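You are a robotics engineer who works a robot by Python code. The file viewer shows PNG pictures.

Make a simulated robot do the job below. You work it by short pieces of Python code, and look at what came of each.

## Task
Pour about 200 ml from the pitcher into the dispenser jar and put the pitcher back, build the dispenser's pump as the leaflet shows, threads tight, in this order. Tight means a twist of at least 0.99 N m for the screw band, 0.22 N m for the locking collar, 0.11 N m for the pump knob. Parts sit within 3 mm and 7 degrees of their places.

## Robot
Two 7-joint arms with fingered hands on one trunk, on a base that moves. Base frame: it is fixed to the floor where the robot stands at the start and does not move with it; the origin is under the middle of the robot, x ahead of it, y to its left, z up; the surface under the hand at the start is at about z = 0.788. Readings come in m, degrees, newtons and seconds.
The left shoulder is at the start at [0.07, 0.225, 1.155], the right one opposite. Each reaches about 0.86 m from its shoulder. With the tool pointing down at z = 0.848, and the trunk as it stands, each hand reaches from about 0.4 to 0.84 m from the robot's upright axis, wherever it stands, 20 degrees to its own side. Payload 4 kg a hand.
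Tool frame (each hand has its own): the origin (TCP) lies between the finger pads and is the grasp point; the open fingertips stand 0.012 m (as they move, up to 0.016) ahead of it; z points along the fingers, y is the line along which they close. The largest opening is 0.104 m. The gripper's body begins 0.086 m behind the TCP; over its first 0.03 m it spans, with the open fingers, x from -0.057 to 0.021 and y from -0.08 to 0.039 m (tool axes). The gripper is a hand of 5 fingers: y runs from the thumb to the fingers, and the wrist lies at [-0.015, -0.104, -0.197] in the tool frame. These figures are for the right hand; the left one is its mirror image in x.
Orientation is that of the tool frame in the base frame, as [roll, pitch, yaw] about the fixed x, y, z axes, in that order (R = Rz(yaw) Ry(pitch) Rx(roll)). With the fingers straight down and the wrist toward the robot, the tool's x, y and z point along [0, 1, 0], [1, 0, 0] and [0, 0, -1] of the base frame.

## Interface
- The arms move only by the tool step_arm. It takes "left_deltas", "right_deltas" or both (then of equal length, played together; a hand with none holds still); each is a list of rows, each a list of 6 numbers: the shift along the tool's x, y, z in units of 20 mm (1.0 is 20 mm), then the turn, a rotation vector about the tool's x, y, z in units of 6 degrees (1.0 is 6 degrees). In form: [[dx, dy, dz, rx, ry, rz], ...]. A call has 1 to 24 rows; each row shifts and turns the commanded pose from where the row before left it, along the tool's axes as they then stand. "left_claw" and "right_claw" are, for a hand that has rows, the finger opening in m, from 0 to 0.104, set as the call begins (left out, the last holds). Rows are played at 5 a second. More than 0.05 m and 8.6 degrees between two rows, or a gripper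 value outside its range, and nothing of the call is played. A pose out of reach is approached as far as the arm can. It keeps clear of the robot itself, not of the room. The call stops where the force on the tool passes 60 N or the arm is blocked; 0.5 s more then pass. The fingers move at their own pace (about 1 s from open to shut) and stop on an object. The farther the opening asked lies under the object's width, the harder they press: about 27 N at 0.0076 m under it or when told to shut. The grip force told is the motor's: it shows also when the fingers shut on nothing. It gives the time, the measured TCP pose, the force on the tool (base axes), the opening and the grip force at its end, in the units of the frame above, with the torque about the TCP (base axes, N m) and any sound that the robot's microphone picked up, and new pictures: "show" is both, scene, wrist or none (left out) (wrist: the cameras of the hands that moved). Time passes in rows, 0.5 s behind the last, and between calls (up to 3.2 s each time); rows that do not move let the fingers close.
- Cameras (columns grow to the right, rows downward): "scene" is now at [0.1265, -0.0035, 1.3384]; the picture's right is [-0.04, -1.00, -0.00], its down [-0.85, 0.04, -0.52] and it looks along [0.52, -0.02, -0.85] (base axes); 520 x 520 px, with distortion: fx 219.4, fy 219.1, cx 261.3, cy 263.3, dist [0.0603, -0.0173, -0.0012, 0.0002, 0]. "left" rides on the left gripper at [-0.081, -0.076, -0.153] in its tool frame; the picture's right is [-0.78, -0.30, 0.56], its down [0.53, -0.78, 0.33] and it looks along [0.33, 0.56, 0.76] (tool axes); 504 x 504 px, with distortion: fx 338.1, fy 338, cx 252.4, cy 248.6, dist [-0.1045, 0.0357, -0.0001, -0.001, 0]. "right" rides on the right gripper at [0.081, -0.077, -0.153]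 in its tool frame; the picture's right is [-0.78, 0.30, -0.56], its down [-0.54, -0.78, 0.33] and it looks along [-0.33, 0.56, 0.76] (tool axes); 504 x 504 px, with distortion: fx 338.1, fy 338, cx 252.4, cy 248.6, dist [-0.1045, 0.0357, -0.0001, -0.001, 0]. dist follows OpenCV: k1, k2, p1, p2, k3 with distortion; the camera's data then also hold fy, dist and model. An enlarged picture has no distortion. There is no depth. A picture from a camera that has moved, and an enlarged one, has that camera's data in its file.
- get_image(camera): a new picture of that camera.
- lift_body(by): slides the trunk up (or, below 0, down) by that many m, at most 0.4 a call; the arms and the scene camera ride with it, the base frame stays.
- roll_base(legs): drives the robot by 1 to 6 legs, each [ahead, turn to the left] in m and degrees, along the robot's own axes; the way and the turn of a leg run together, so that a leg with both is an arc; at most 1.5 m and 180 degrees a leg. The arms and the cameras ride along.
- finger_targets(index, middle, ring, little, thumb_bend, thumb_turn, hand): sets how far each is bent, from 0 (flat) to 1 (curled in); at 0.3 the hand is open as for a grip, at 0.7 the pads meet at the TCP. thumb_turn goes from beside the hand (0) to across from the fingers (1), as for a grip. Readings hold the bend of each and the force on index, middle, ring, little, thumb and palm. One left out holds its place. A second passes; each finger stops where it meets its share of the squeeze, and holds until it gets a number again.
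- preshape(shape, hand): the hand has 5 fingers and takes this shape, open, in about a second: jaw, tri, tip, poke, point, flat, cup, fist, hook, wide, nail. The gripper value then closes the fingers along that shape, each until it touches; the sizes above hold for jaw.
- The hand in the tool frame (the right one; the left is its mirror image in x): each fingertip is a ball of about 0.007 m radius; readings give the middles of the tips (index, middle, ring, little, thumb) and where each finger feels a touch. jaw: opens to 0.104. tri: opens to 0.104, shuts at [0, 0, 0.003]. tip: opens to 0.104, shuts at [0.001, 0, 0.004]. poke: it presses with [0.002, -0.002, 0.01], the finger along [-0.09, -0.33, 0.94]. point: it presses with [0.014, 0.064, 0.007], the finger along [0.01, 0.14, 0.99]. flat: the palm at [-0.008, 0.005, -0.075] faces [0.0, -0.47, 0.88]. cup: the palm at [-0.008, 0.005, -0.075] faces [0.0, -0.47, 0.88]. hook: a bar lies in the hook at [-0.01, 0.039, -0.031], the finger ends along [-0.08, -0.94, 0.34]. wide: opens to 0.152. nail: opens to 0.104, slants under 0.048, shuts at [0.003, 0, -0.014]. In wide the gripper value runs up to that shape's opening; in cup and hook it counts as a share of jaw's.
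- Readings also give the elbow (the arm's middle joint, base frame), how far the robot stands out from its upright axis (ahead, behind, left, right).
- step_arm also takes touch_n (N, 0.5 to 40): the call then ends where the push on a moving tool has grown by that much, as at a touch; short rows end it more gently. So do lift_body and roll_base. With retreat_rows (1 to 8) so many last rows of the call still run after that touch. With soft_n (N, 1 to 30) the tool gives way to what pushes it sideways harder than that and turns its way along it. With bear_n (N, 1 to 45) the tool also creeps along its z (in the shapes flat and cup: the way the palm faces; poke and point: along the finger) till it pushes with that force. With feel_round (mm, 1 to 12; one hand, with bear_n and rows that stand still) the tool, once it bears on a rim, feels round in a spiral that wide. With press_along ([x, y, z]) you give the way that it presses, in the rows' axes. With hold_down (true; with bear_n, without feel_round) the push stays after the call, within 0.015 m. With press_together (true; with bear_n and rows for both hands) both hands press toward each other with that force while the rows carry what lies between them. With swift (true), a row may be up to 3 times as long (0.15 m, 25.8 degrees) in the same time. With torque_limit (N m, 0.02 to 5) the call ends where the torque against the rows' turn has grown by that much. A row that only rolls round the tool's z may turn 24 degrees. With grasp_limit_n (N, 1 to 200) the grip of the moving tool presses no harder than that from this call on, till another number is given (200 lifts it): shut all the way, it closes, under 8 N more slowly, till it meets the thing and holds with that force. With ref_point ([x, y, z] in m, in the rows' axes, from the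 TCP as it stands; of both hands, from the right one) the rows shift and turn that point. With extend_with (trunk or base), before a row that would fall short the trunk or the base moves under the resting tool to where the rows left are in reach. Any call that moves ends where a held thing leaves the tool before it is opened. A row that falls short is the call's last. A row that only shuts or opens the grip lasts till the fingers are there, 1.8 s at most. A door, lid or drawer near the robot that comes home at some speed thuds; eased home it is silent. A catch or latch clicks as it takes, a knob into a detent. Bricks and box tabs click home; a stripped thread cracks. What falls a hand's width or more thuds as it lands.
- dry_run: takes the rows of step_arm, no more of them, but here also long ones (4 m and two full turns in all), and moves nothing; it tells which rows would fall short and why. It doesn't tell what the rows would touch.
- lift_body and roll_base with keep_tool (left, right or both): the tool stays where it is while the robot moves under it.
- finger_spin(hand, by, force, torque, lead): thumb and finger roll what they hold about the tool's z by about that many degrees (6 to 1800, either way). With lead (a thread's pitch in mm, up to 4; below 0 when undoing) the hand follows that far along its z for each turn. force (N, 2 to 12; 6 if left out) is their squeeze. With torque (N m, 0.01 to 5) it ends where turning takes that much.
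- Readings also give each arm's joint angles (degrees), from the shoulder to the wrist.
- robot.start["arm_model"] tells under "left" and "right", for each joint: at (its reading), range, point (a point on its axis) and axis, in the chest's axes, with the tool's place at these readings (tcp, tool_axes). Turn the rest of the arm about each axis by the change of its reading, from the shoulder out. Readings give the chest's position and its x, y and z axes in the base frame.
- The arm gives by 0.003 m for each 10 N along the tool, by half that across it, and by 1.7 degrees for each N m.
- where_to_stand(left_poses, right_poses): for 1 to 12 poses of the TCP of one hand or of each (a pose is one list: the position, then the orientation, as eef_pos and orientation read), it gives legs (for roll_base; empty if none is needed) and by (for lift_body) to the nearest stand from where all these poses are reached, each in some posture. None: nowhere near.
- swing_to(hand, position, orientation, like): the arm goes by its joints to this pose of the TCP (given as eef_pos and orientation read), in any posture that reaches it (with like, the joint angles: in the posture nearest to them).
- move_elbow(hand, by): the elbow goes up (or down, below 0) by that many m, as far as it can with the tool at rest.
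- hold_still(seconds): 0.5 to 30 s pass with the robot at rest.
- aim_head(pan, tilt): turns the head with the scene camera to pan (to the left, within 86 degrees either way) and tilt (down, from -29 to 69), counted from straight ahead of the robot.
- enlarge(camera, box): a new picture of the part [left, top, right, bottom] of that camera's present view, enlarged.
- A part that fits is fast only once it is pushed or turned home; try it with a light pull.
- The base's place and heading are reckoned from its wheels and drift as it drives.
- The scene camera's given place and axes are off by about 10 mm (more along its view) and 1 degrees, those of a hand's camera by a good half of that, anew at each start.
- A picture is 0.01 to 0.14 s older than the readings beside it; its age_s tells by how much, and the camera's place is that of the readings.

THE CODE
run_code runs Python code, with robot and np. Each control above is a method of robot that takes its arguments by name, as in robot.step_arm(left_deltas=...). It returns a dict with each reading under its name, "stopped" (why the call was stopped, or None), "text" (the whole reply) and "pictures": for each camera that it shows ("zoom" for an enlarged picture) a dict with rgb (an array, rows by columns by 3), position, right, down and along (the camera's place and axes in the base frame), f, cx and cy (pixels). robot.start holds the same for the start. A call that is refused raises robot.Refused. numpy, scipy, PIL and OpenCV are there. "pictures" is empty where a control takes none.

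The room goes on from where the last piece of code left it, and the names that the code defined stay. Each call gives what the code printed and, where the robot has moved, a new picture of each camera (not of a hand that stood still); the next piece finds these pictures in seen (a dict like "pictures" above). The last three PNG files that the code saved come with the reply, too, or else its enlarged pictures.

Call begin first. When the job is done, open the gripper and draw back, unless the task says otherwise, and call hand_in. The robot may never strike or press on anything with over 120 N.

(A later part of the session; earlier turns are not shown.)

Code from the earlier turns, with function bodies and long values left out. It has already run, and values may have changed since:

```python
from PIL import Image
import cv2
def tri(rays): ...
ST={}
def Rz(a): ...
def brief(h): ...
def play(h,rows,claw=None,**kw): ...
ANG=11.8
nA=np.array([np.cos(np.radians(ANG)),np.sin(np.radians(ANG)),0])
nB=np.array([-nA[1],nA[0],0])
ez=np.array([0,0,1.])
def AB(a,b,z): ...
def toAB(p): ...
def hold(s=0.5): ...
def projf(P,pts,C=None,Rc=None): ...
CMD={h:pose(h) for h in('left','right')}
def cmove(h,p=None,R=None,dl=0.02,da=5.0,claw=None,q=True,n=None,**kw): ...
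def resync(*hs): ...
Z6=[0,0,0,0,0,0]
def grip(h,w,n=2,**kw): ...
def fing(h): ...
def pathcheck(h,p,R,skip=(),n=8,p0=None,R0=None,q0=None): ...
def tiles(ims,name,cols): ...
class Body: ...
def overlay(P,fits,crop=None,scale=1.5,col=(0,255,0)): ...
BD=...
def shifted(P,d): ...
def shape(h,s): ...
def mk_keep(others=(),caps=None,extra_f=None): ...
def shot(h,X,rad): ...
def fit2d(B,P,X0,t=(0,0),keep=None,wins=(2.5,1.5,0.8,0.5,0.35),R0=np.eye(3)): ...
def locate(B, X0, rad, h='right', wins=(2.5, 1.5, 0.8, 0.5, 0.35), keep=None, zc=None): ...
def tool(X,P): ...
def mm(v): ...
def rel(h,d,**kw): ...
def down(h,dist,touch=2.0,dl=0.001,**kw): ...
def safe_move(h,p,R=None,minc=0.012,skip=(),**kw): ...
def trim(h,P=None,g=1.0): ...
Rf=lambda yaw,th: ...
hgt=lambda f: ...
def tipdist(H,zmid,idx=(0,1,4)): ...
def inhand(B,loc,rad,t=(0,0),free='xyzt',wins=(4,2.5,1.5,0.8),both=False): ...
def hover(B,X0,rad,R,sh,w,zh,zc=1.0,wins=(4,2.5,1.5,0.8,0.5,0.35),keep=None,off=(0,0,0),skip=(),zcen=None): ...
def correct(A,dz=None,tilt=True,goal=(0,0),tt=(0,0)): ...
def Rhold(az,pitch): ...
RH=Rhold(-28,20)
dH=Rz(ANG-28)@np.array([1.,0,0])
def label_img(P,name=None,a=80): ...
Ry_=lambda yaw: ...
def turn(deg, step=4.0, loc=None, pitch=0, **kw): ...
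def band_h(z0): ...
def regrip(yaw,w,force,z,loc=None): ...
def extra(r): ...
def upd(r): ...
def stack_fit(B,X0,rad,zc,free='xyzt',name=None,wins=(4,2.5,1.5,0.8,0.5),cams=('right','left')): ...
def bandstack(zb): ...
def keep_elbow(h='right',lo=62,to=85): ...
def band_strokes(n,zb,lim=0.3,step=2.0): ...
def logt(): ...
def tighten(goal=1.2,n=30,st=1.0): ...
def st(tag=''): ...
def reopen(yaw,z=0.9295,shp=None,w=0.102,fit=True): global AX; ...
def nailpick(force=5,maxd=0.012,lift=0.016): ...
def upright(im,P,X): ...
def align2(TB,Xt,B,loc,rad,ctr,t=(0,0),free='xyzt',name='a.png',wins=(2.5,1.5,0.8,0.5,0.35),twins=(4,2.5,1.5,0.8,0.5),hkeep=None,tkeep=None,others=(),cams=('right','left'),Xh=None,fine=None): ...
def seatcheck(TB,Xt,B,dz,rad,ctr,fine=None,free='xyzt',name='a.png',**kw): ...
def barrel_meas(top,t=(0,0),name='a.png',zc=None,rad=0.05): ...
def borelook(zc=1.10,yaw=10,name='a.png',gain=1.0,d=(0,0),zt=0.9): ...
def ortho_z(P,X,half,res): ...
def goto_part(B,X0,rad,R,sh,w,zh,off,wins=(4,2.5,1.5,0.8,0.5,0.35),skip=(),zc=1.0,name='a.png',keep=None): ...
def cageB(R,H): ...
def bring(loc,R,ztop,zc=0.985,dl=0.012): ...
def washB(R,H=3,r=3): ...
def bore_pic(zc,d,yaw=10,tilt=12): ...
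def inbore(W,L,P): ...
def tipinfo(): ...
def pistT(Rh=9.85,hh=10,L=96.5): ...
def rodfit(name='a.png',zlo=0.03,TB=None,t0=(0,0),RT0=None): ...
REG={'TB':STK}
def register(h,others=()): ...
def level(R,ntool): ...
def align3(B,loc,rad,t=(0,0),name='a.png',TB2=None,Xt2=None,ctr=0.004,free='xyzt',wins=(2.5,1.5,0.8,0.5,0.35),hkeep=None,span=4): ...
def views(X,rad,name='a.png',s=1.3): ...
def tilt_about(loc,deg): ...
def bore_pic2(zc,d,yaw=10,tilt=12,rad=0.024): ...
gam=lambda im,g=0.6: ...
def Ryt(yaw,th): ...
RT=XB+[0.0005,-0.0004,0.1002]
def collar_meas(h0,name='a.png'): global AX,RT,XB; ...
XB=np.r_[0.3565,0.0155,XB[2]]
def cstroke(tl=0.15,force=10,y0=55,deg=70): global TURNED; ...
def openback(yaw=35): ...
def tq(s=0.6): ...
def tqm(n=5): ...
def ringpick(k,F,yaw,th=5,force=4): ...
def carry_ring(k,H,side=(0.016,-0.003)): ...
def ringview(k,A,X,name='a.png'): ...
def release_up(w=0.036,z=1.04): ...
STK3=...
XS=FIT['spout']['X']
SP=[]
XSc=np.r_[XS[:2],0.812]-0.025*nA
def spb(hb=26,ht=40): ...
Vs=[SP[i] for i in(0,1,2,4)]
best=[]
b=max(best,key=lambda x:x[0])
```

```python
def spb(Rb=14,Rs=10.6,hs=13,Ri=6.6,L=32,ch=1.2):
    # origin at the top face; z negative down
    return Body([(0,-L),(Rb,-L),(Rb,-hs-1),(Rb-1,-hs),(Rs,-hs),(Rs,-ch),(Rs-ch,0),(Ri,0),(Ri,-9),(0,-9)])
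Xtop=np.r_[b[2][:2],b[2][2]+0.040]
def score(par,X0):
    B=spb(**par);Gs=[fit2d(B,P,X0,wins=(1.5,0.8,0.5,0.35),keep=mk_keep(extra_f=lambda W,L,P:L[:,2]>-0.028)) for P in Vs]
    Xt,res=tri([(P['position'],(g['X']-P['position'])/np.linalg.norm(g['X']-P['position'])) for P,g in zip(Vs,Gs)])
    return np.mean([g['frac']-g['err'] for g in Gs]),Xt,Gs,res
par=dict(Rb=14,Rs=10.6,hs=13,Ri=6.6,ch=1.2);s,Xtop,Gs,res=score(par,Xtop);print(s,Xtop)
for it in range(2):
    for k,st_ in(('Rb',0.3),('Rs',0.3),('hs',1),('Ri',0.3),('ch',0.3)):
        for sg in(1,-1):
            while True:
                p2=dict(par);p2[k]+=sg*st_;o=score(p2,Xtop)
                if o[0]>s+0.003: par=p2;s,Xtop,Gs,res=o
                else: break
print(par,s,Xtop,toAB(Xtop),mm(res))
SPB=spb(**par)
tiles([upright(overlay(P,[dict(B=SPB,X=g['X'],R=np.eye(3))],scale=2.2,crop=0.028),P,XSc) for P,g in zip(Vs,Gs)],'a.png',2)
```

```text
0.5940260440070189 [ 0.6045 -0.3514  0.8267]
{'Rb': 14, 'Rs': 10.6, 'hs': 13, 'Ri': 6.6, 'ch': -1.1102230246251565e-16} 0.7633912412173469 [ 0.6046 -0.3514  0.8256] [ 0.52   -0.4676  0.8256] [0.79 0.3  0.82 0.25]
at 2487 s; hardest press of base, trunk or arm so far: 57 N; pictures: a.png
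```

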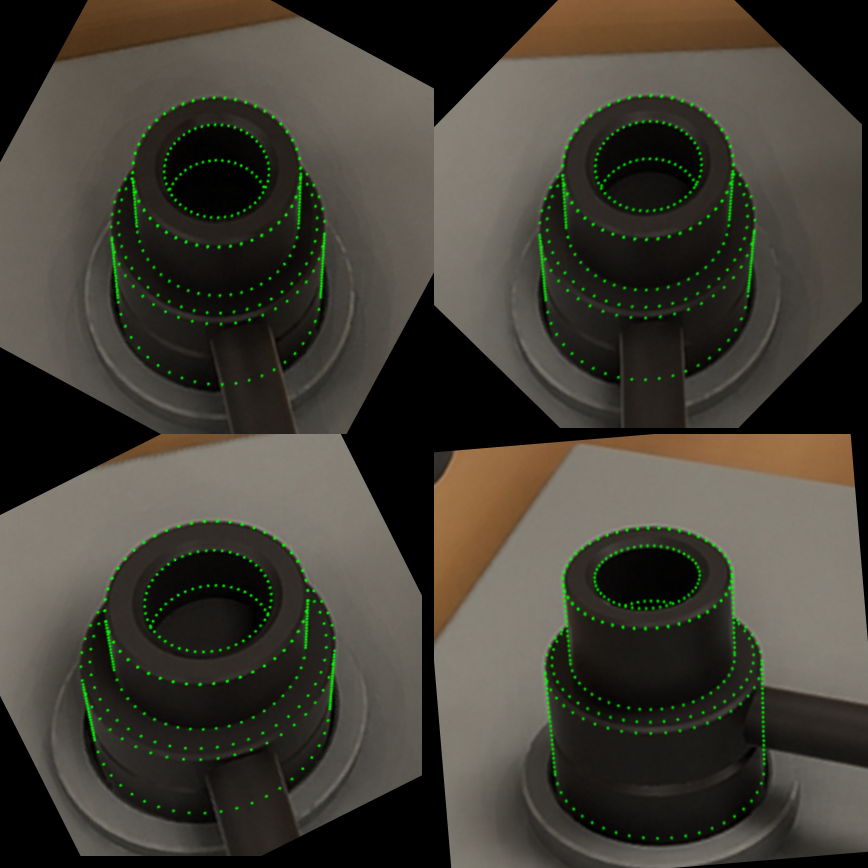

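```python
SPB=Body([(0,-36.5),(13,-36.5),(14,-35.5),(14,-14.8),(13,-13.8),(10.6,-13.8),(10.6,-0.8),(9.8,0),(7.6,0),(6.6,-1),(6.6,-12),(0,-12)])
Xtop=np.r_[0.6046,-0.3514,0.8264]
def plane_img(P,O,U,V,ur,vr,res=0.00012,grid=True):
    us=np.arange(ur[0],ur[1],res);vs=np.arange(vr[1],vr[0],-res);Uu,Vv=np.meshgrid(us,vs)
    uv=projf(P,O+Uu.reshape(-1,1)*U+Vv.reshape(-1,1)*V).reshape(len(vs),len(us),2).astype(np.float32)
    im=cv2.remap(np.asarray(P['rgb']).astype(np.uint8),uv[...,0],uv[...,1],cv2.INTER_CUBIC);im=(255*(im/255.)**0.65).astype(np.uint8).copy()
    if grid:
        for u in np.arange(np.ceil(ur[0]*100),ur[1]*100):
            x=int((u/100-ur[0])/res);cv2.line(im,(x,0),(x,im.shape[0]),(255,0,0),1);cv2.putText(im,str(int(u*10)),(x+2,12),0,0.4,(255,0,0),1)
        for v in np.arange(np.ceil(vr[0]*100),vr[1]*100):
            y=int((vr[1]-v/100)/res);cv2.line(im,(0,y),(im.shape[1],y),(255,0,0),1);cv2.putText(im,str(int(v*10)),(2,y-2),0,0.4,(255,0,0),1)
    return im
Qs=[shifted(P,Xtop-[0,0,0.0008]-g['X']) for P,g in zip(Vs,Gs)]
ims=[plane_img(Qs[3],Xtop,-nA,ez,(-0.02,0.09),(-0.045,0.01)),plane_img(Qs[1],Xtop-[0,0,0.021],-nA,-nB,(-0.02,0.09),(-0.0275,0.0275))]
Image.fromarray(np.vstack([i[:455,:915] for i in ims])).save('a.png')
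```

```text
at 2487 s; hardest press of base, trunk or arm so far: 57 N; pictures: a.png
```

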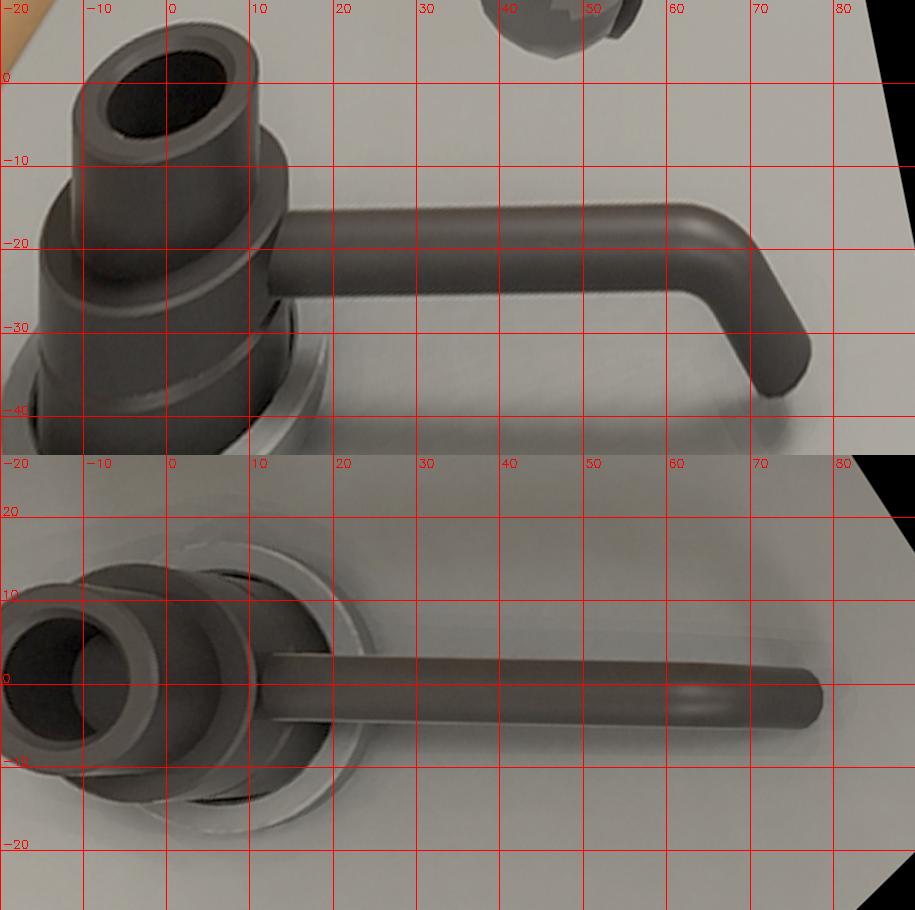

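```python
RS=Ry_(25)
safe_move('right',AB(0.50,-0.45,0.89),Ry_(5),dl=0.012,minc=0.005)
play('right',[Z6]*2,claw=0.036);fing('right')
locS=np.array([0.0,-0.0015,-0.0025])
print(pathcheck('right',Xtop-RS@locS,RS,skip=('spout','table')))
safe_move('right',Xtop+[0,0,0.03]-RS@locS,RS,dl=0.008,minc=-1);keep_elbow();hold()
F=locate(SPB,Xtop,0.035,zc=-0.012);trim('right',F['P'],0.6);print(mm(F['X']-Xtop),F['err'],F['frac'],mm(tool(F['X'],F['P'])),ST['right_joint angles'])
Image.fromarray(overlay(F['P'],[F])).save('a.png')
```

```text
right w=0.0366 g=0.1 ff=[0.1, 0.0, 0.0, 0.1, 0.0, 0.0] bend=[0.56, 0.56, 0.95, 0.96, 0.56, 1.0] F=[0.3, 0.1, -0.3] M=[-0.04, -0.01, 0.0]
   tips=[[0.0087, 0.0248, 0.0047], [-0.008, 0.025, 0.0045], [-0.025, -0.007, -0.0547], [-0.0362, -0.0082, -0.062], [0.0007, -0.0266, 0.0035]] {}
((np.float64(0.016), 'leafR'), np.float64(0.0), array([ 44.,  35., -58.,  31., 108., -34., -62.]))
[0.41 0.45 0.  ] 0.11833381777002547 0.8985507246376812 [ 0.36 -1.9  27.28] [46.6, 42.3, -67.9, 42.5, 108.2, -30.5, -51.5]
at 2493 s; hardest press of base, trunk or arm so far: 57 N; pictures: scene, right, a.png
```

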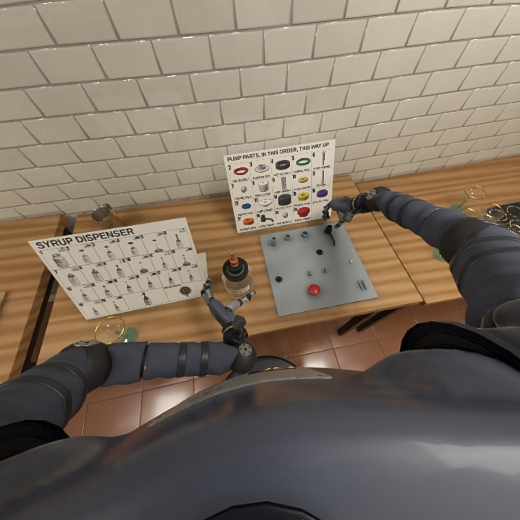

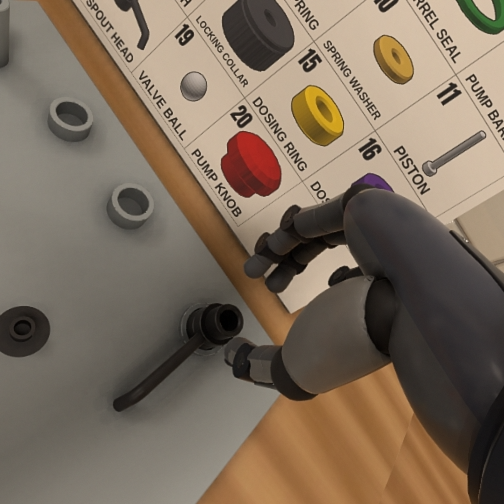

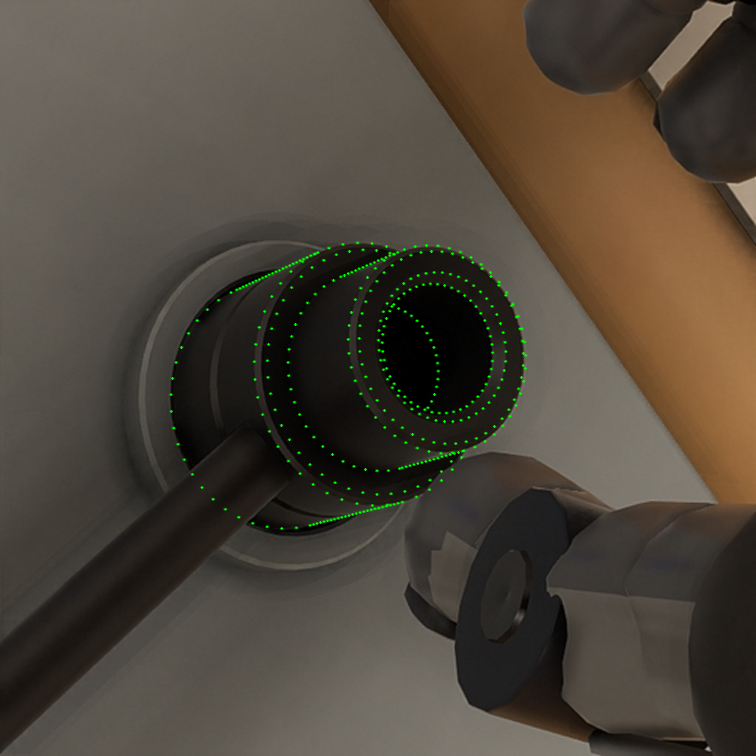

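```python
locS=np.array([0.0004,0.0002,-0.0025])
X=F['X'];P=F['P'];d=X-(P['tp']+P['tR']@locS);rel('right',[d[0],d[1],d[2]+0.012],dl=0.004);hold()
F=locate(SPB,X,0.035,zc=-0.012);X=F['X'];P=F['P'];d=X-(P['tp']+P['tR']@locS);print(mm(d),F['frac'])
rel('right',[d[0],d[1],0],dl=0.002)
hit=down('right',-d[2],touch=2.0,dl=0.002);hold()
F=locate(SPB,X,0.035,zc=-0.012);X=F['X'];P=F['P'];d=X-(P['tp']+P['tR']@locS);print(mm(d),F['frac'],ST['right_joint angles'])
Image.fromarray(overlay(F['P'],[F])).save('a.png');fing('right')
```

```text
[  0.81   0.21 -12.94] 0.9157303370786517
  down: hit=False z=0.8239 F=[0.2, 0.1, 0.6] ff=[0.0, 0.1, 0.0, 0.1, 0.0, 0.0]
[ 0.07 -0.25 -0.13] 0.8946395563770795 [44.9, 35.6, -62.1, 30.5, 112.2, -32.4, -63.5]
  right w=0.0362 g=0.1 ff=[0.0, 0.0, 0.0, 0.0, 0.0, 0.0] bend=[0.56, 0.56, 0.95, 0.96, 0.56, 1.0] F=[-0.1, 0.5, 0.3] M=[0.02, 0.0, -0.02]
   tips=[[0.0082, 0.0241, 0.004], [-0.0091, 0.026, 0.0039], [-0.025, -0.007, -0.0547], [-0.0373, -0.0078, -0.0622], [0.0007, -0.0266, 0.0035]] {}
at 2497 s; hardest press of base, trunk or arm so far: 57 N; pictures: scene, right, a.png
```

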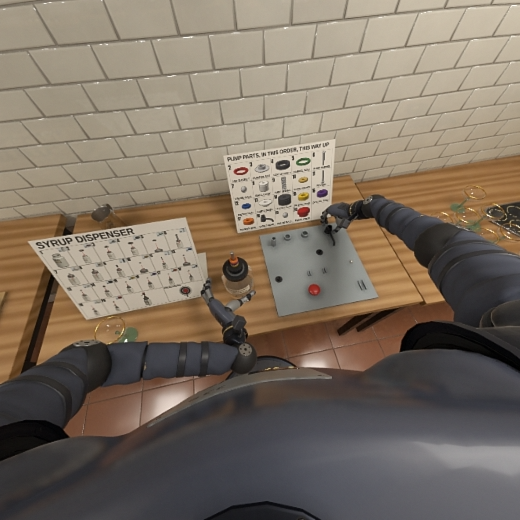

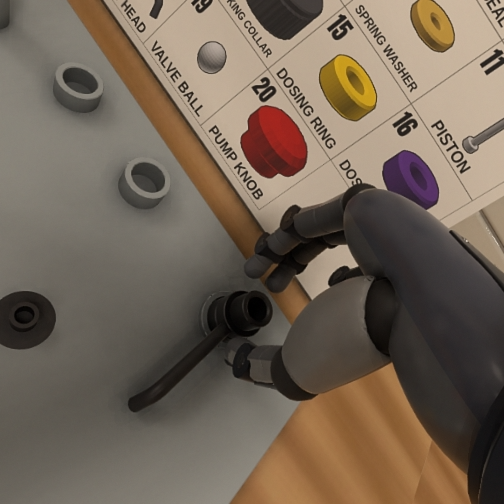

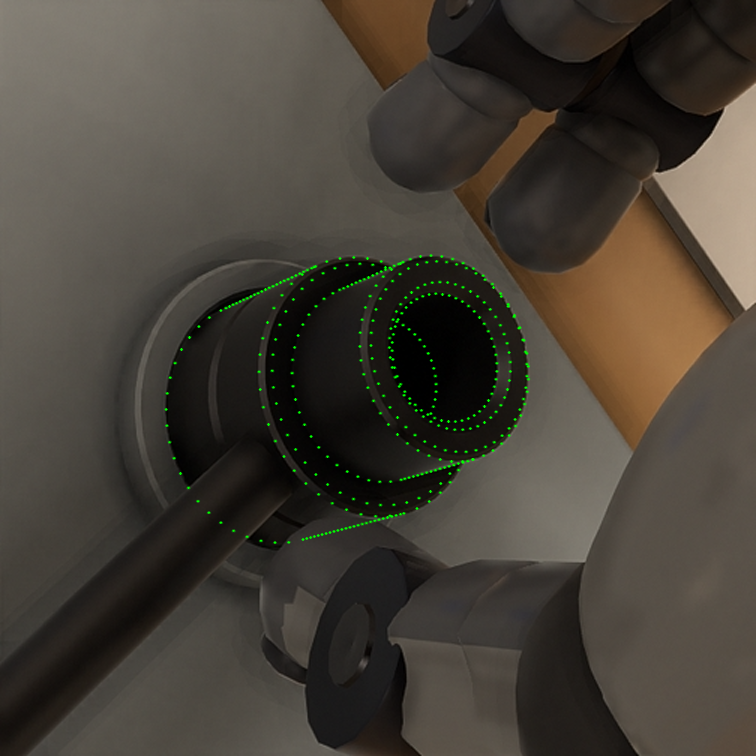

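```python
grip('right',0.0,6,grasp_limit_n=7);hold()
H=inhand(SPB,locS,0.035);Image.fromarray(overlay(H['P'],[H])).save('a.png')
```

```text
right w=0.0122 g=5.7 ff=[4.4, 2.0, 0.1, 0.0, 6.2, 0.0] bend=[0.65, 0.66, 1.0, 1.0, 0.64, 1.0] F=[-0.7, 1.5, 0.4] M=[0.0, -0.02, 0.02]
   tips=[[0.0095, 0.0111, 0.0041], [-0.0093, 0.0114, 0.0027], [-0.0251, -0.0066, -0.0639], [-0.0367, -0.006, -0.07], [-0.0012, -0.0153, 0.003]] {'right_touch': [[0.007, 0.0075, 0.0046], [-0.0058, 0.0082, 0.0028], None, None, [-0.0015, -0.0102, 0.0029]]}
  in hand [ 1.86 -1.14 -4.92] tilt [-1.2 -0.9] err 0.109 frac 0.89
at 2500 s; hardest press of base, trunk or arm so far: 57 N; pictures: scene, right, a.png
```

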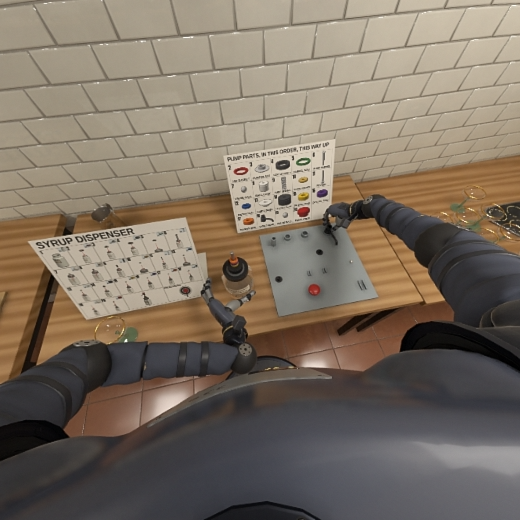

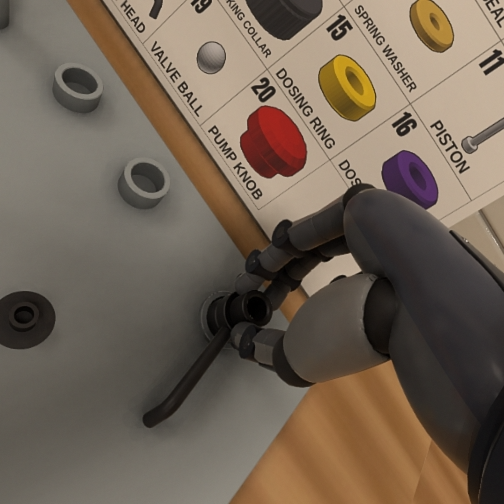

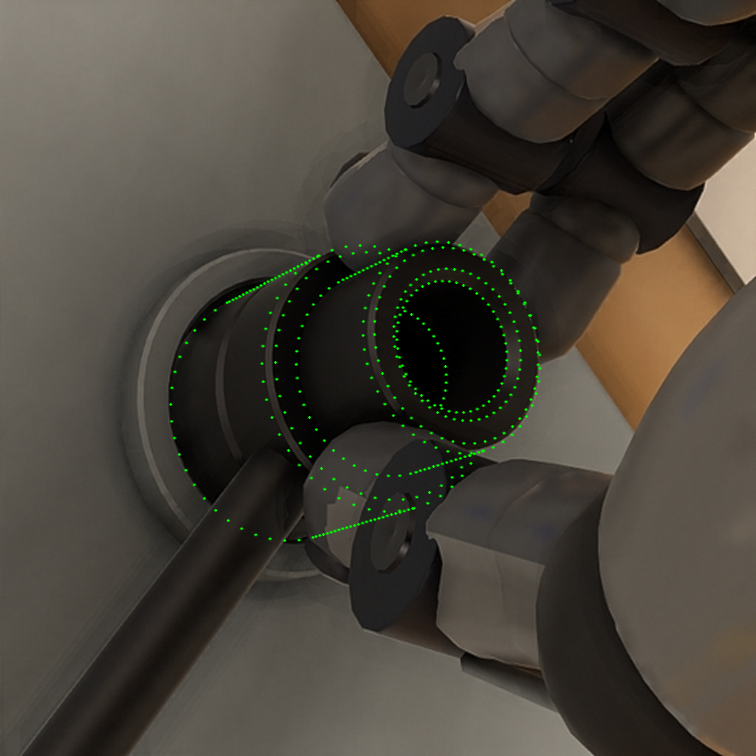

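```python
grip('right',0.0,3,grasp_limit_n=9)
r=rel('right',[0,0,0.012],dl=0.003,touch_n=4);print(extra(r))
r=rel('right',[0,0,0.03],dl=0.008);hold();fing('right')
H=inhand(SPB,H['loc'],0.07)
def tube_dir(P,F,r0=0.025,r1=0.058,a0=0,show=None):
    # angle of the tube (deg, CCW from -n) in the plane 20.5 mm under the top; F gives the top centre and the axis
    ax=F['R'][:,2];O=F['X']-ax*0.0205;U=Rz(a0)@-nA;U=U-ax*(U@ax);U/=np.linalg.norm(U);V=np.cross(ax,U)
    rs=np.arange(r0,r1,0.002);vs=np.arange(-0.016,0.016,0.0001);c=[]
    for r in rs:
        uv=projf(P,O+r*U+vs[:,None]*V).astype(np.float32);g=cv2.remap(np.asarray(P['rgb']).astype(np.float32),uv[None,:,0],uv[None,:,1],cv2.INTER_LINEAR)[0].mean(1)
        dg=np.gradient(cv2.GaussianBlur(g[None],(0,0),1.5)[0]);best=(-9,0,0)
        for wd in range(76,104,2):
            s=dg[wd:]-dg[:-wd];j=s.argmax()
            if s[j]>best[0]: best=(s[j],(vs[j]+vs[j+wd])/2,wd)
        c.append(best[1:])
    c=np.array(c);ang=np.degrees(np.arctan2(c[:,0],rs));sl=np.degrees(np.arctan(np.polyfit(rs,c[:,0],1)[0]))
    if show: Image.fromarray(plane_img(P,O,U,V,(-0.02,0.09),(-0.0275,0.0275))).save(show)
    print('  tube',(a0+np.median(ang)).round(1),'slope',round(a0+sl,1),'spread',ang.std().round(2),'width',np.median(c[:,1]));return a0+np.median(ang)
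Pw=shot('right',H['X']-0.03*nA-[0,0,0.02],0.06)
aT=tube_dir(Pw,H,a0=10,show='b.png')
Image.fromarray(overlay(H['P'],[H])).save('a.png')
```

```text
right w=0.0109 g=9.4 ff=[6.0, 3.2, 0.0, 0.0, 8.8, 0.1] bend=[0.65, 0.66, 1.0, 1.0, 0.64, 1.0] F=[0.3, -0.6, 0.0] M=[0.04, 0.0, -0.01]
   tips=[[0.0099, 0.0117, 0.005], [-0.0093, 0.0117, 0.0043], [-0.0251, -0.0049, -0.0653], [-0.0371, -0.0048, -0.07], [-0.0007, -0.0163, 0.0025]] {'right_touch': [[0.0073, 0.0082, 0.0032], [-0.0063, 0.0072, 0.0042], None, None, [0.0008, -0.0105, 0.0026]]}
[]
  right w=0.0113 g=9.1 ff=[7.2, 3.7, 0.1, 0.0, 9.7, 0.1] bend=[0.66, 0.67, 1.0, 1.0, 0.64, 1.0] F=[-0.1, -0.3, 0.2] M=[-0.02, 0.02, -0.01]
   tips=[[0.0092, 0.0119, 0.0046], [-0.0093, 0.0117, 0.0043], [-0.0251, -0.0049, -0.0653], [-0.0371, -0.0048, -0.07], [-0.0007, -0.0163, 0.0025]] {'right_touch': [[0.0064, 0.0084, 0.0039], [-0.006, 0.0065, 0.004], None, None, [-0.0002, -0.0109, 0.0033]]}
  in hand [ 1.59 -1.06 -4.79] tilt [-1.6  0.5] err 0.127 frac 0.84
  tube 6.1 slope 6.0 spread 0.06 width 80.0
at 2504 s; hardest press of base, trunk or arm so far: 57 N; pictures: scene, right, b.png, a.png
```

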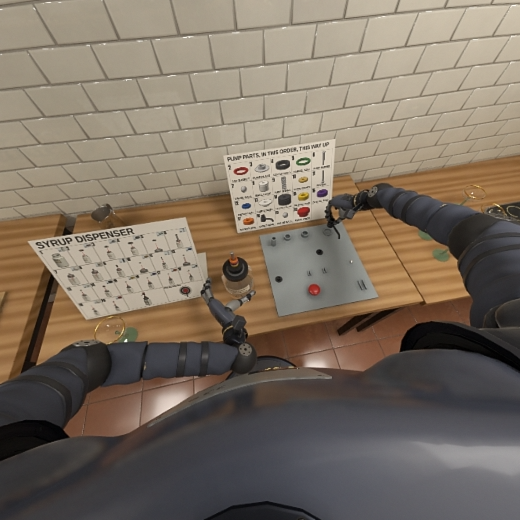

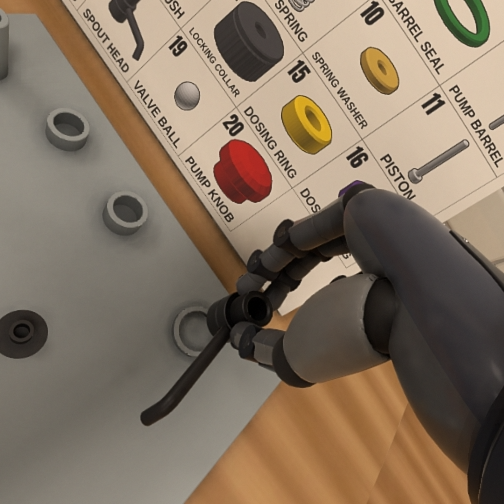

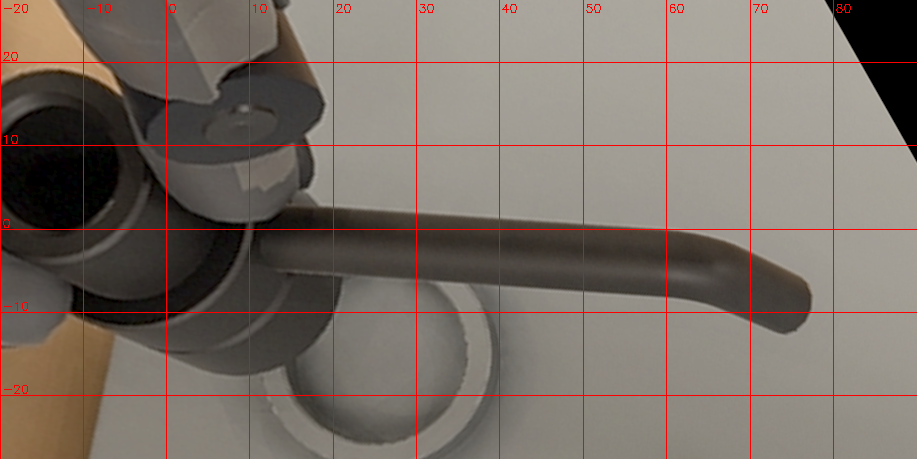

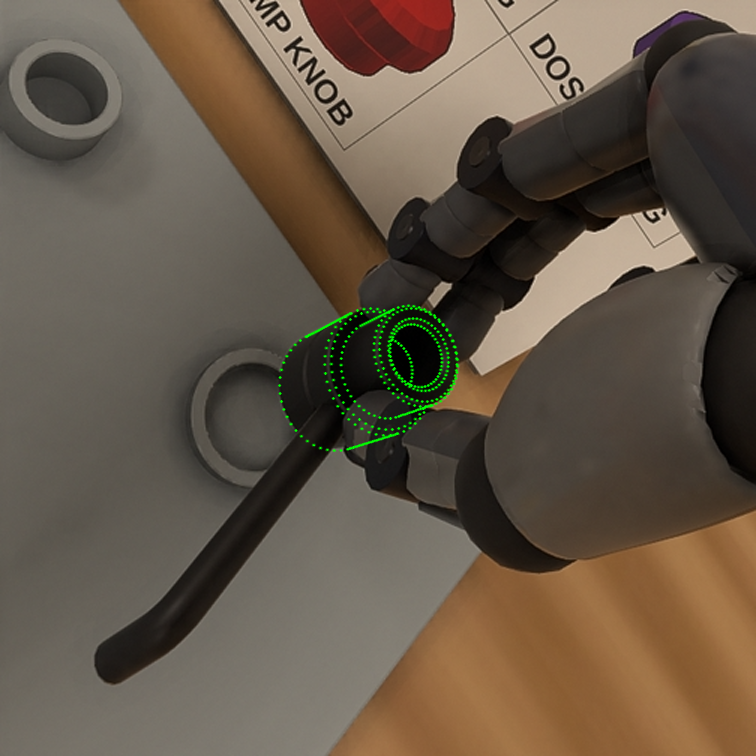

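```python
SPB0=Body([(r*1000,z*1000+36.5) for r,z in SPB.p])
ub=H['P']['tR'].T@H['R'][:,2];locT=H['loc'].copy();locB=locT-ub*0.0365
print(mm(locB))
resync('left');pl=CMD['left'][0]
cmove('left',pl+[0,0,0.035]-0.015*dH,RH,dl=0.008);brief('left')
R=level(Ry_(15.2),ub)
p=CMD['right'][0];safe_move('right',np.r_[(p-0.02*nA)[:2],0.96],minc=-1,dl=0.012)
pt=RT+[0,0,0.010]-0.030*nB-R@locB;print(pt,pathcheck('right',pt+[0,0,0.02],R))
safe_move('right',AB(0.42,-0.22,1.085),R,dl=0.015,da=3,minc=-1);keep_elbow()
safe_move('right',np.r_[pt[:2],1.085],R,minc=0.005,dl=0.010);keep_elbow()
cmove('right',pt,R,dl=0.004);fing('right');print(ST['right_joint angles'])
hold();Ps=views(RT+[0,0,0.02]-0.015*nB,0.05)
```

```text
[ 1.13 -2.72 31.67]
left: t=2505.2 p=[0.2932 0.0307 0.953 ] o=[179.5, 70.3, 163.1] F=[0.0, -0.1, -0.2] M=[0.03, -0.02, 0.01] w=0.1302 g=0.0 ff=[0.0, 0.0, 0.0, 0.1, 0.0, 0.0] q=[31.3, 20.8, -107.7, 103.5, -44.0, -106.4, -171.8] el=[0.0724, 0.2778, 1.0986]
[ 0.3683 -0.016   1.0684] ((np.float64(0.071), 'rod'), np.float64(0.0), array([ 62.,  31., -79., 124.,  30., -86.,  72.]))
  right w=0.0103 g=8.7 ff=[7.4, 2.9, 0.0, 0.0, 8.8, 0.1] bend=[0.66, 0.67, 1.0, 1.0, 0.65, 1.0] F=[-0.1, 0.7, -0.3] M=[0.01, -0.03, 0.01]
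   tips=[[0.0077, 0.0122, 0.0042], [-0.0088, 0.0128, 0.0042], [-0.0251, -0.0049, -0.0653], [-0.0371, -0.0048, -0.07], [0.0002, -0.0159, 0.0029]] {'right_touch': [[0.0066, 0.008, 0.0044], [-0.0063, 0.0064, 0.0039], None, None, [0.0001, -0.0115, 0.0028]]}
[62.2, 32.0, -83.2, 122.9, 28.3, -83.2, 73.6]
at 2517 s; hardest press of base, trunk or arm so far: 57 N; pictures: scene, right, left, a.png
```

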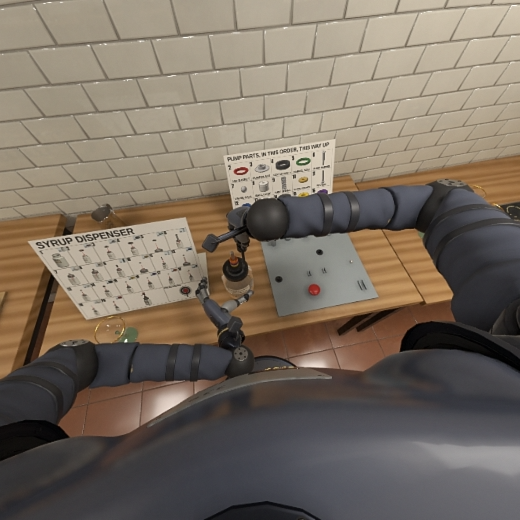

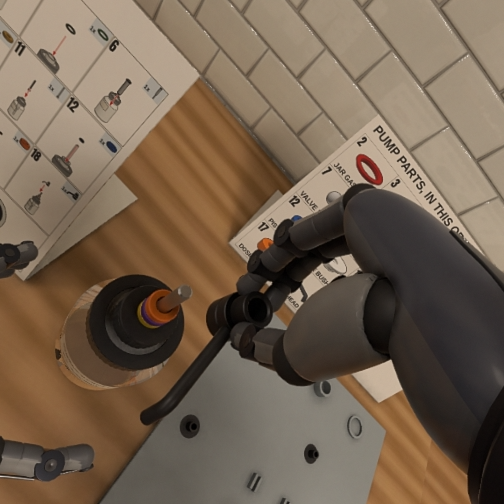

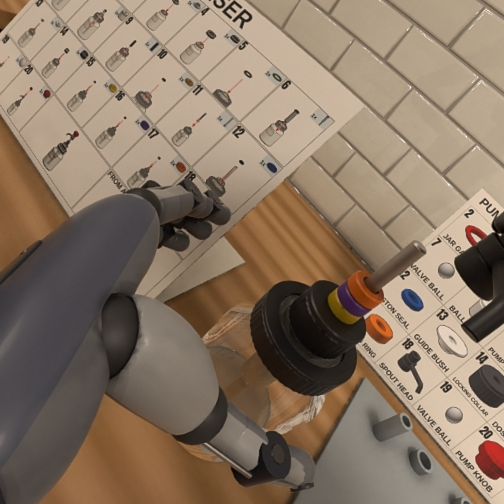

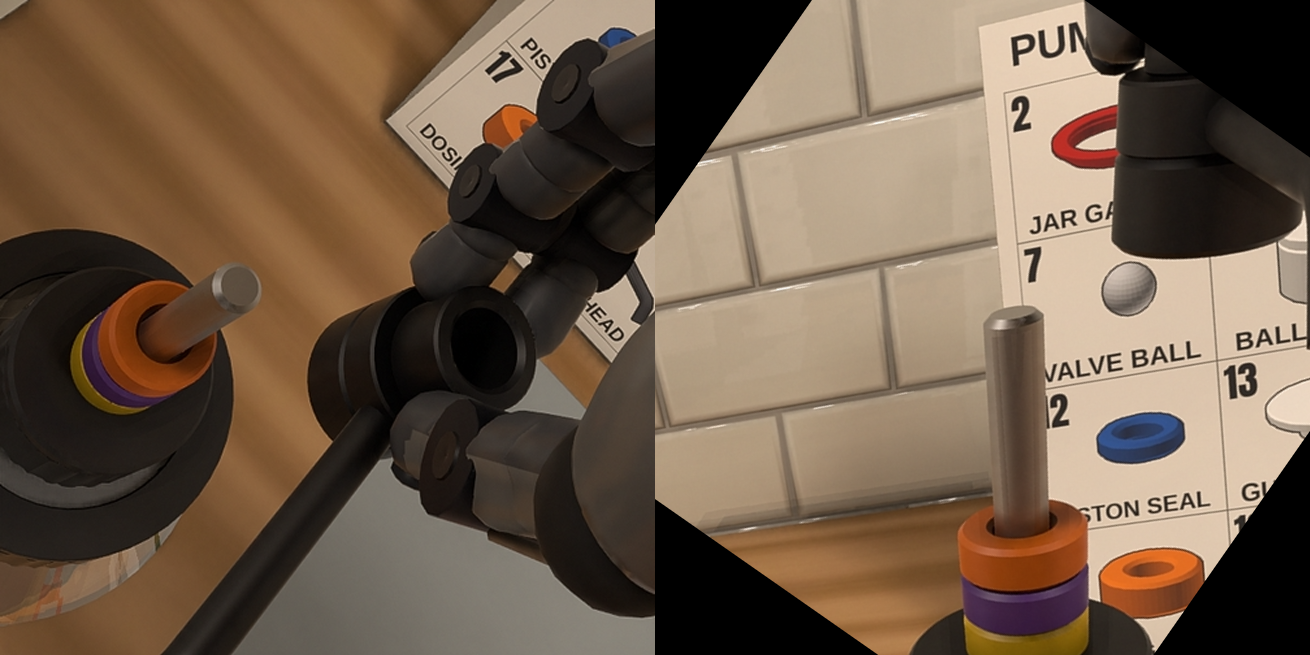

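```python
pl=CMD['left'][0]
print(pathcheck('left',pl-0.022*nB+[0,0,0.004],RH))
cmove('left',pl-0.022*nB+[0,0,0.004],RH,dl=0.008)
rel('right',0.006*nB-[0,0,0.002],dl=0.003)
REG['TB']=STK3
A=align3(SPB0,locB,0.045,ctr=0.015,span=4)
```

```text
((np.float64(0.016), 'jar'), np.float64(0.0), array([  35.,   16., -111.,  102.,  -39., -110., -170.]))
  search [(0.38, 0.0), (0.36, 1.0), (0.31, -1.0), (0.2, -2.0)]
  stack [0.3593 0.0132 0.9294] L-R [-1.12 -1.33 -1.89] [(0.25, 0.83), (0.22, 0.83), (0.12, 0.85), (0.1, 0.66)] top [ -0.59  -0.02 101.42] res [0.07 0.07] 
  held-top mm [  6.21 -23.29   4.45] tilt [1.2 0.2] res [0.13 0.13] err 0.15 frac 0.76 loc [ 1.04 -2.76 31.65]
at 2519 s; hardest press of base, trunk or arm so far: 57 N; pictures: scene, right, left, a.png
```

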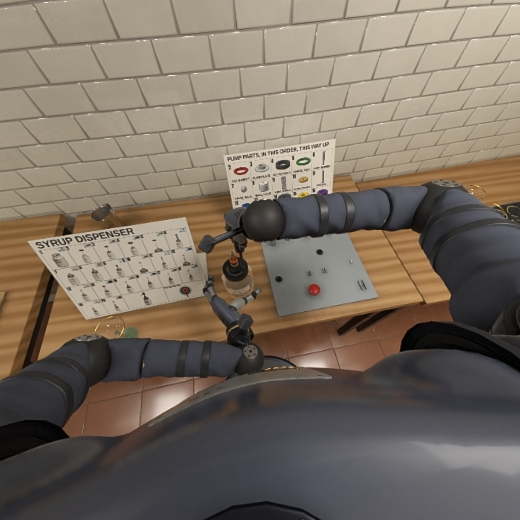

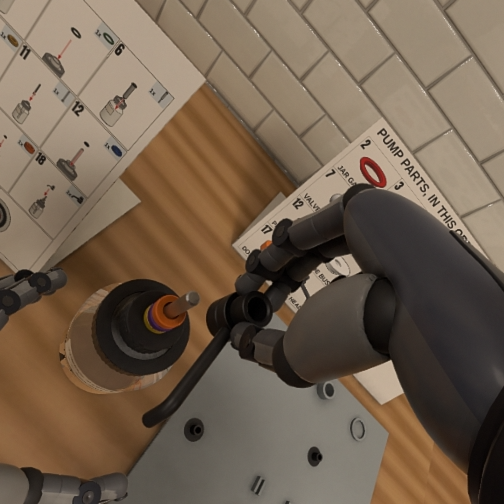

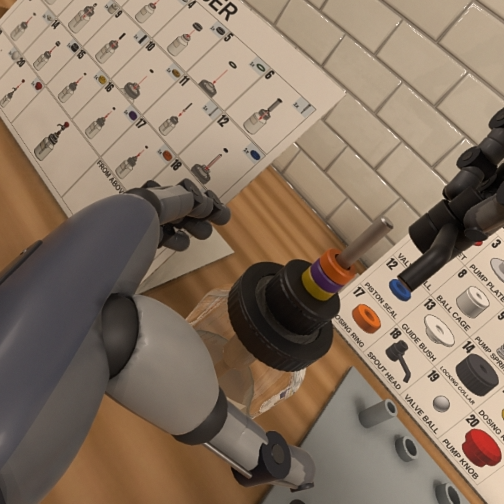

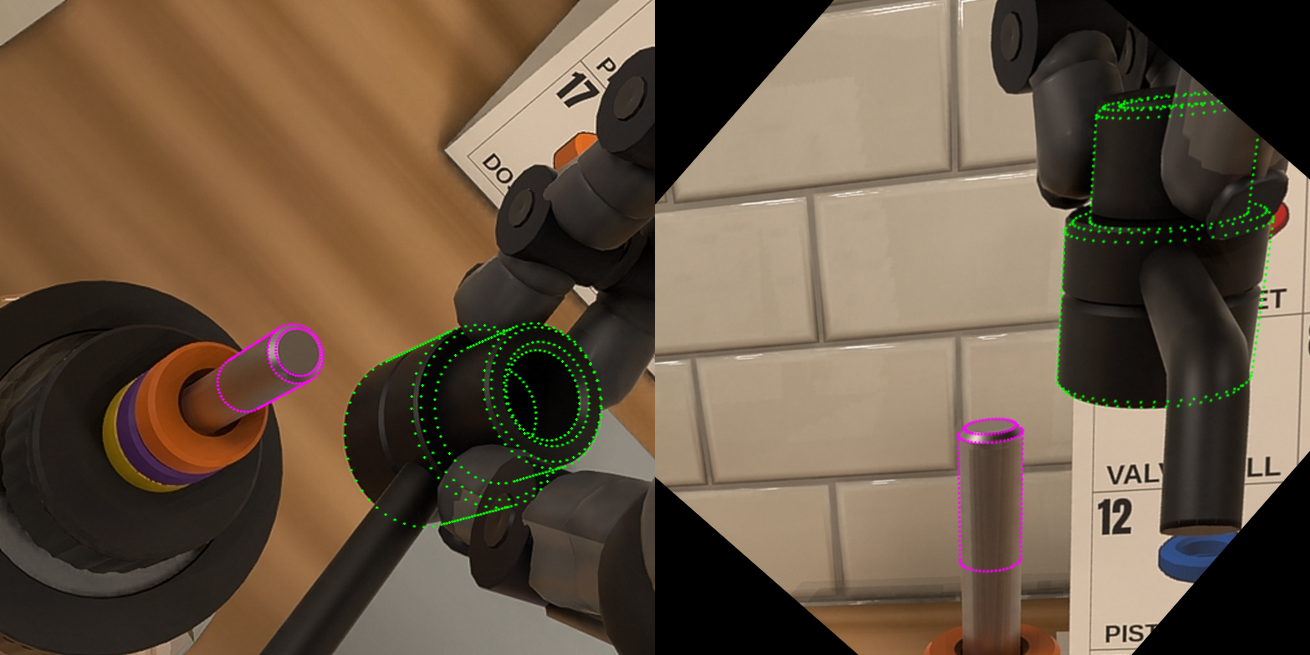

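```python
correct(A,dz=0.003);hold()
def head_meas(name='a.png',loc=None,a0=-4):
    loc=A['loc'] if loc is None else loc
    Hh=align2(STK3,XB,SPB0,loc,0.08,ctr=0.075,name=None,hkeep=None)
    Qs=Hh['Qs'];X=Hh['T']['X']
    ROD2=Body([(0,-35),(5,-35),(5,-10),(0,-10)])
    top=dict(X=Hh['X']+Hh['R'][:,2]*0.0365,R=Hh['R'])
    Pw=shot('right',top['X']-0.035*nA-[0,0,0.02],0.05);aT=tube_dir(Pw,top,a0=a0)
    tiles([overlay(Qs[0],[Hh,Hh['T']],scale=1.5),upright(overlay(Qs[1],[Hh,Hh['T']],scale=1.5),Qs[1],X)],name,2);Hh['aT']=aT;return Hh
Hh=head_meas()
Ps=views(RT+[0,0,0.005],0.025,'b.png')
```

```text
target [0.359  0.0154 0.9291] L-R [-0.86 -3.37 -1.61] fine [] err [(0.32, 0.88), (0.29, 0.84)] 
  held-target mm [ -1.43  -0.06 103.93] tilt [ 0.  -0.1] res [0.08 0.08] err 0.21 frac 0.77 loc [ 2.03 -2.85 30.83]
  tube -1.5 slope -0.8 spread 0.79 width 78.0
at 2523 s; hardest press of base, trunk or arm so far: 57 N; pictures: scene, right, a.png, b.png
```

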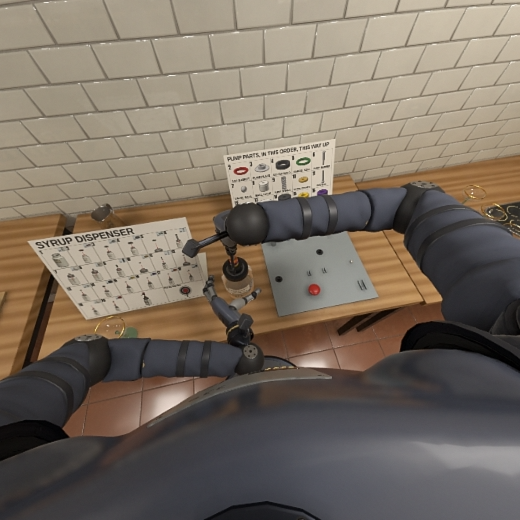

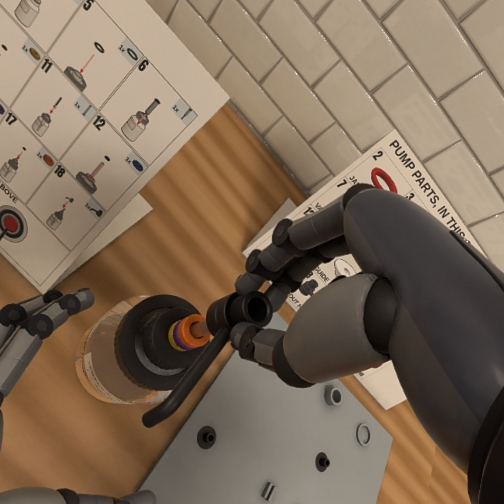

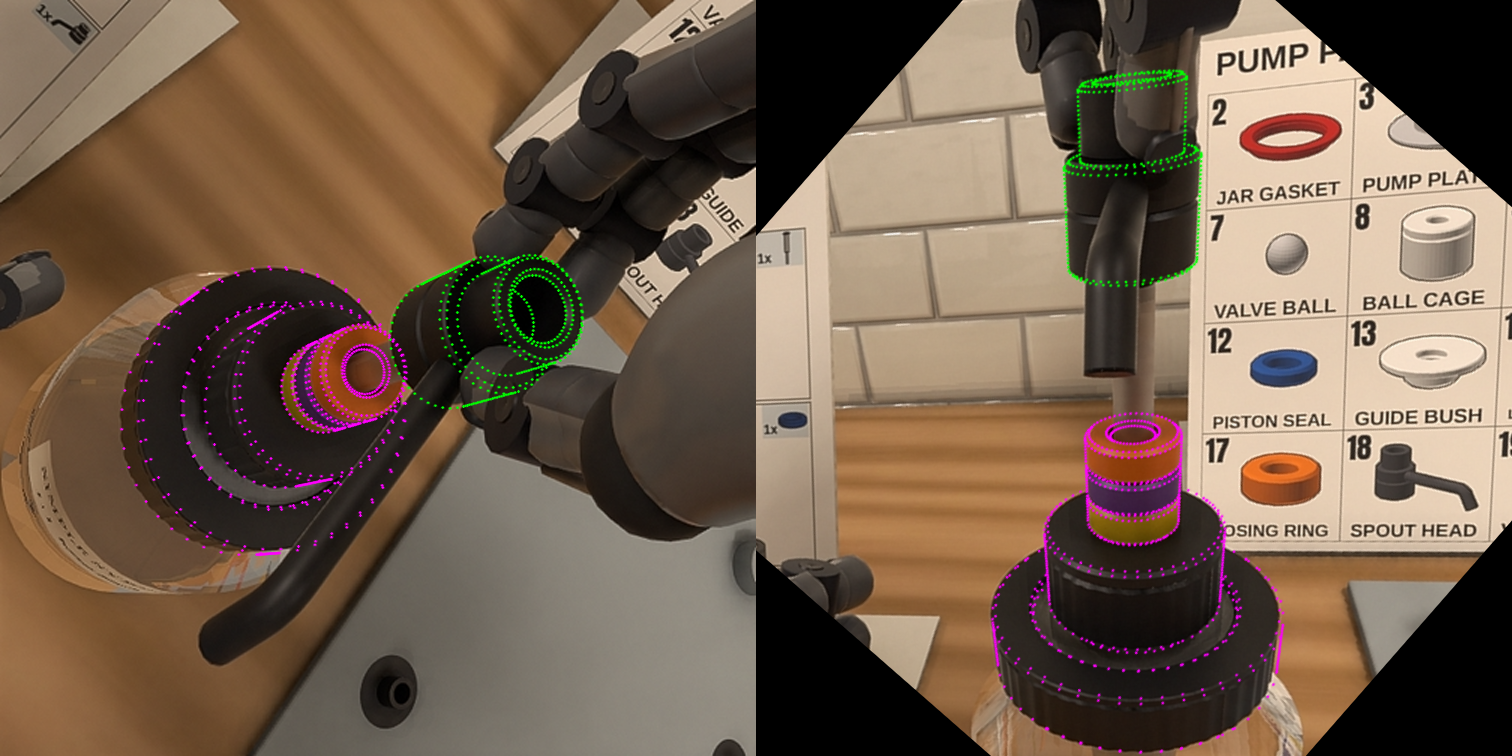

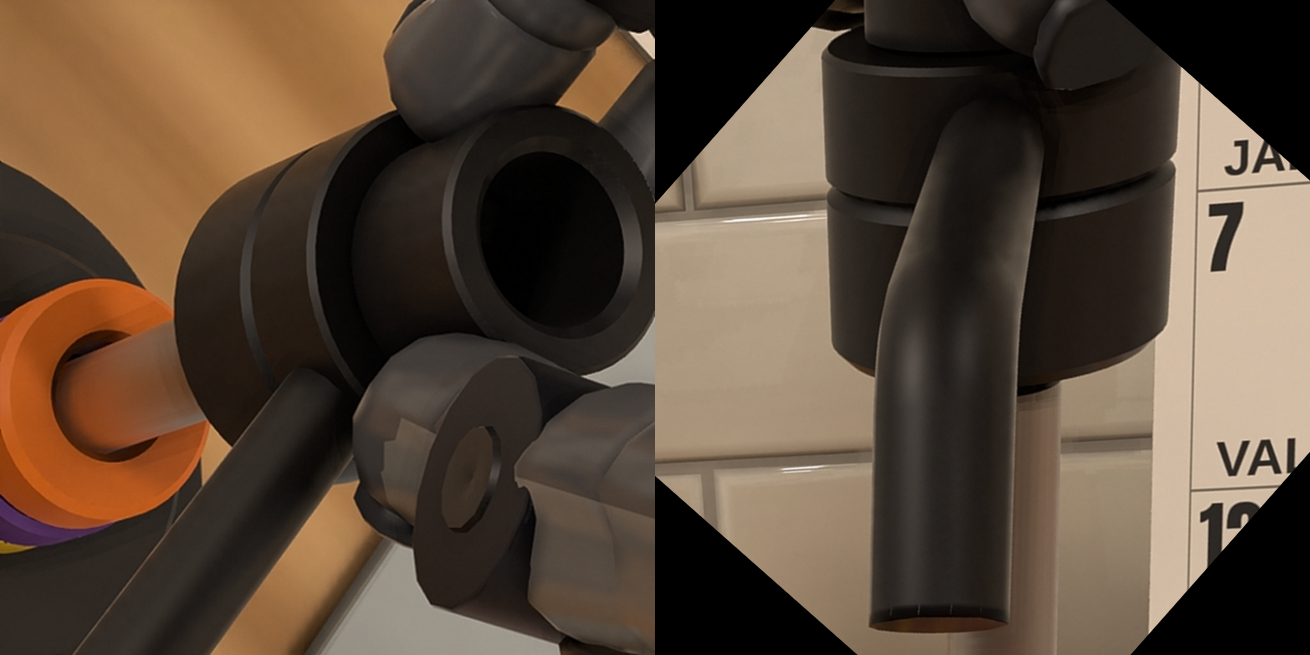

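```python
def cyl_img(P,c,r,z0,z1,a=20,da=0.04,dz=None):
    dz=np.radians(da)*r if dz is None else dz
    an=np.radians(ANG+180)+np.radians(np.arange(-a,a,da));zs=np.arange(z1,z0,-dz);A_,Z=np.meshgrid(an,zs)
    uv=projf(P,np.c_[c[0]+r*np.cos(A_).ravel(),c[1]+r*np.sin(A_).ravel(),Z.ravel()]).reshape(len(zs),len(an),2).astype(np.float32)
    im=cv2.remap(np.asarray(P['rgb']).astype(np.uint8),uv[...,0],uv[...,1],cv2.INTER_CUBIC);im=(255*(im/255.)**0.7).astype(np.uint8).copy()
    for d in range(-a,a,1):
        x=int((d+a)/da);cv2.line(im,(x,im.shape[0]-1),(x,im.shape[0]-(25 if d%5==0 else 12)),(255,0,0),1)
        if d%5==0: cv2.putText(im,str(d),(x-10,im.shape[0]-30),0,0.45,(255,0,0),1)
    return im
def spout_left(Xb_left,name='a.png',a0=-3):
    # Xb_left: bottom centre of the head in left-camera coords
    tip=Xb_left+Rz(a0)@-nA*0.074+[0,0,0.0025];P=shot('left',tip,0.025)
    im=cyl_img(P,Xb_left,0.074,tip[2]-0.010,tip[2]+0.012);Image.fromarray(im).save(name)
    g=im[150:210].mean((0,2));dg=np.gradient(cv2.GaussianBlur(g[None].astype(np.float32),(0,0),2)[0]);best=(-9,0,0)
    for wd in range(140,180,2):
        s=dg[wd:]-dg[:-wd];j=s.argmax()
        if s[j]>best[0]: best=(s[j],(j+wd/2)*0.04-20,wd*0.04)
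    print('  tip angle %.1f width %.1f deg'%best[1:]);return best[1]
Pl=shot('left',Hh['X']+[0,0,0.015],0.03);g=fit2d(SPB0,Pl,Hh['X']+[-0.001,-0.003,-0.0015],wins=(2,1,0.6,0.35),keep=mk_keep());print(g['X'],g['err'],g['frac'])
spout_left(g['X'])
```

```text
[0.3567 0.0117 1.0315] 0.08281930210247737 0.6046511627906976
  tip angle 3.8 width 5.8 deg
at 2523 s; hardest press of base, trunk or arm so far: 57 N; pictures: a.png
```

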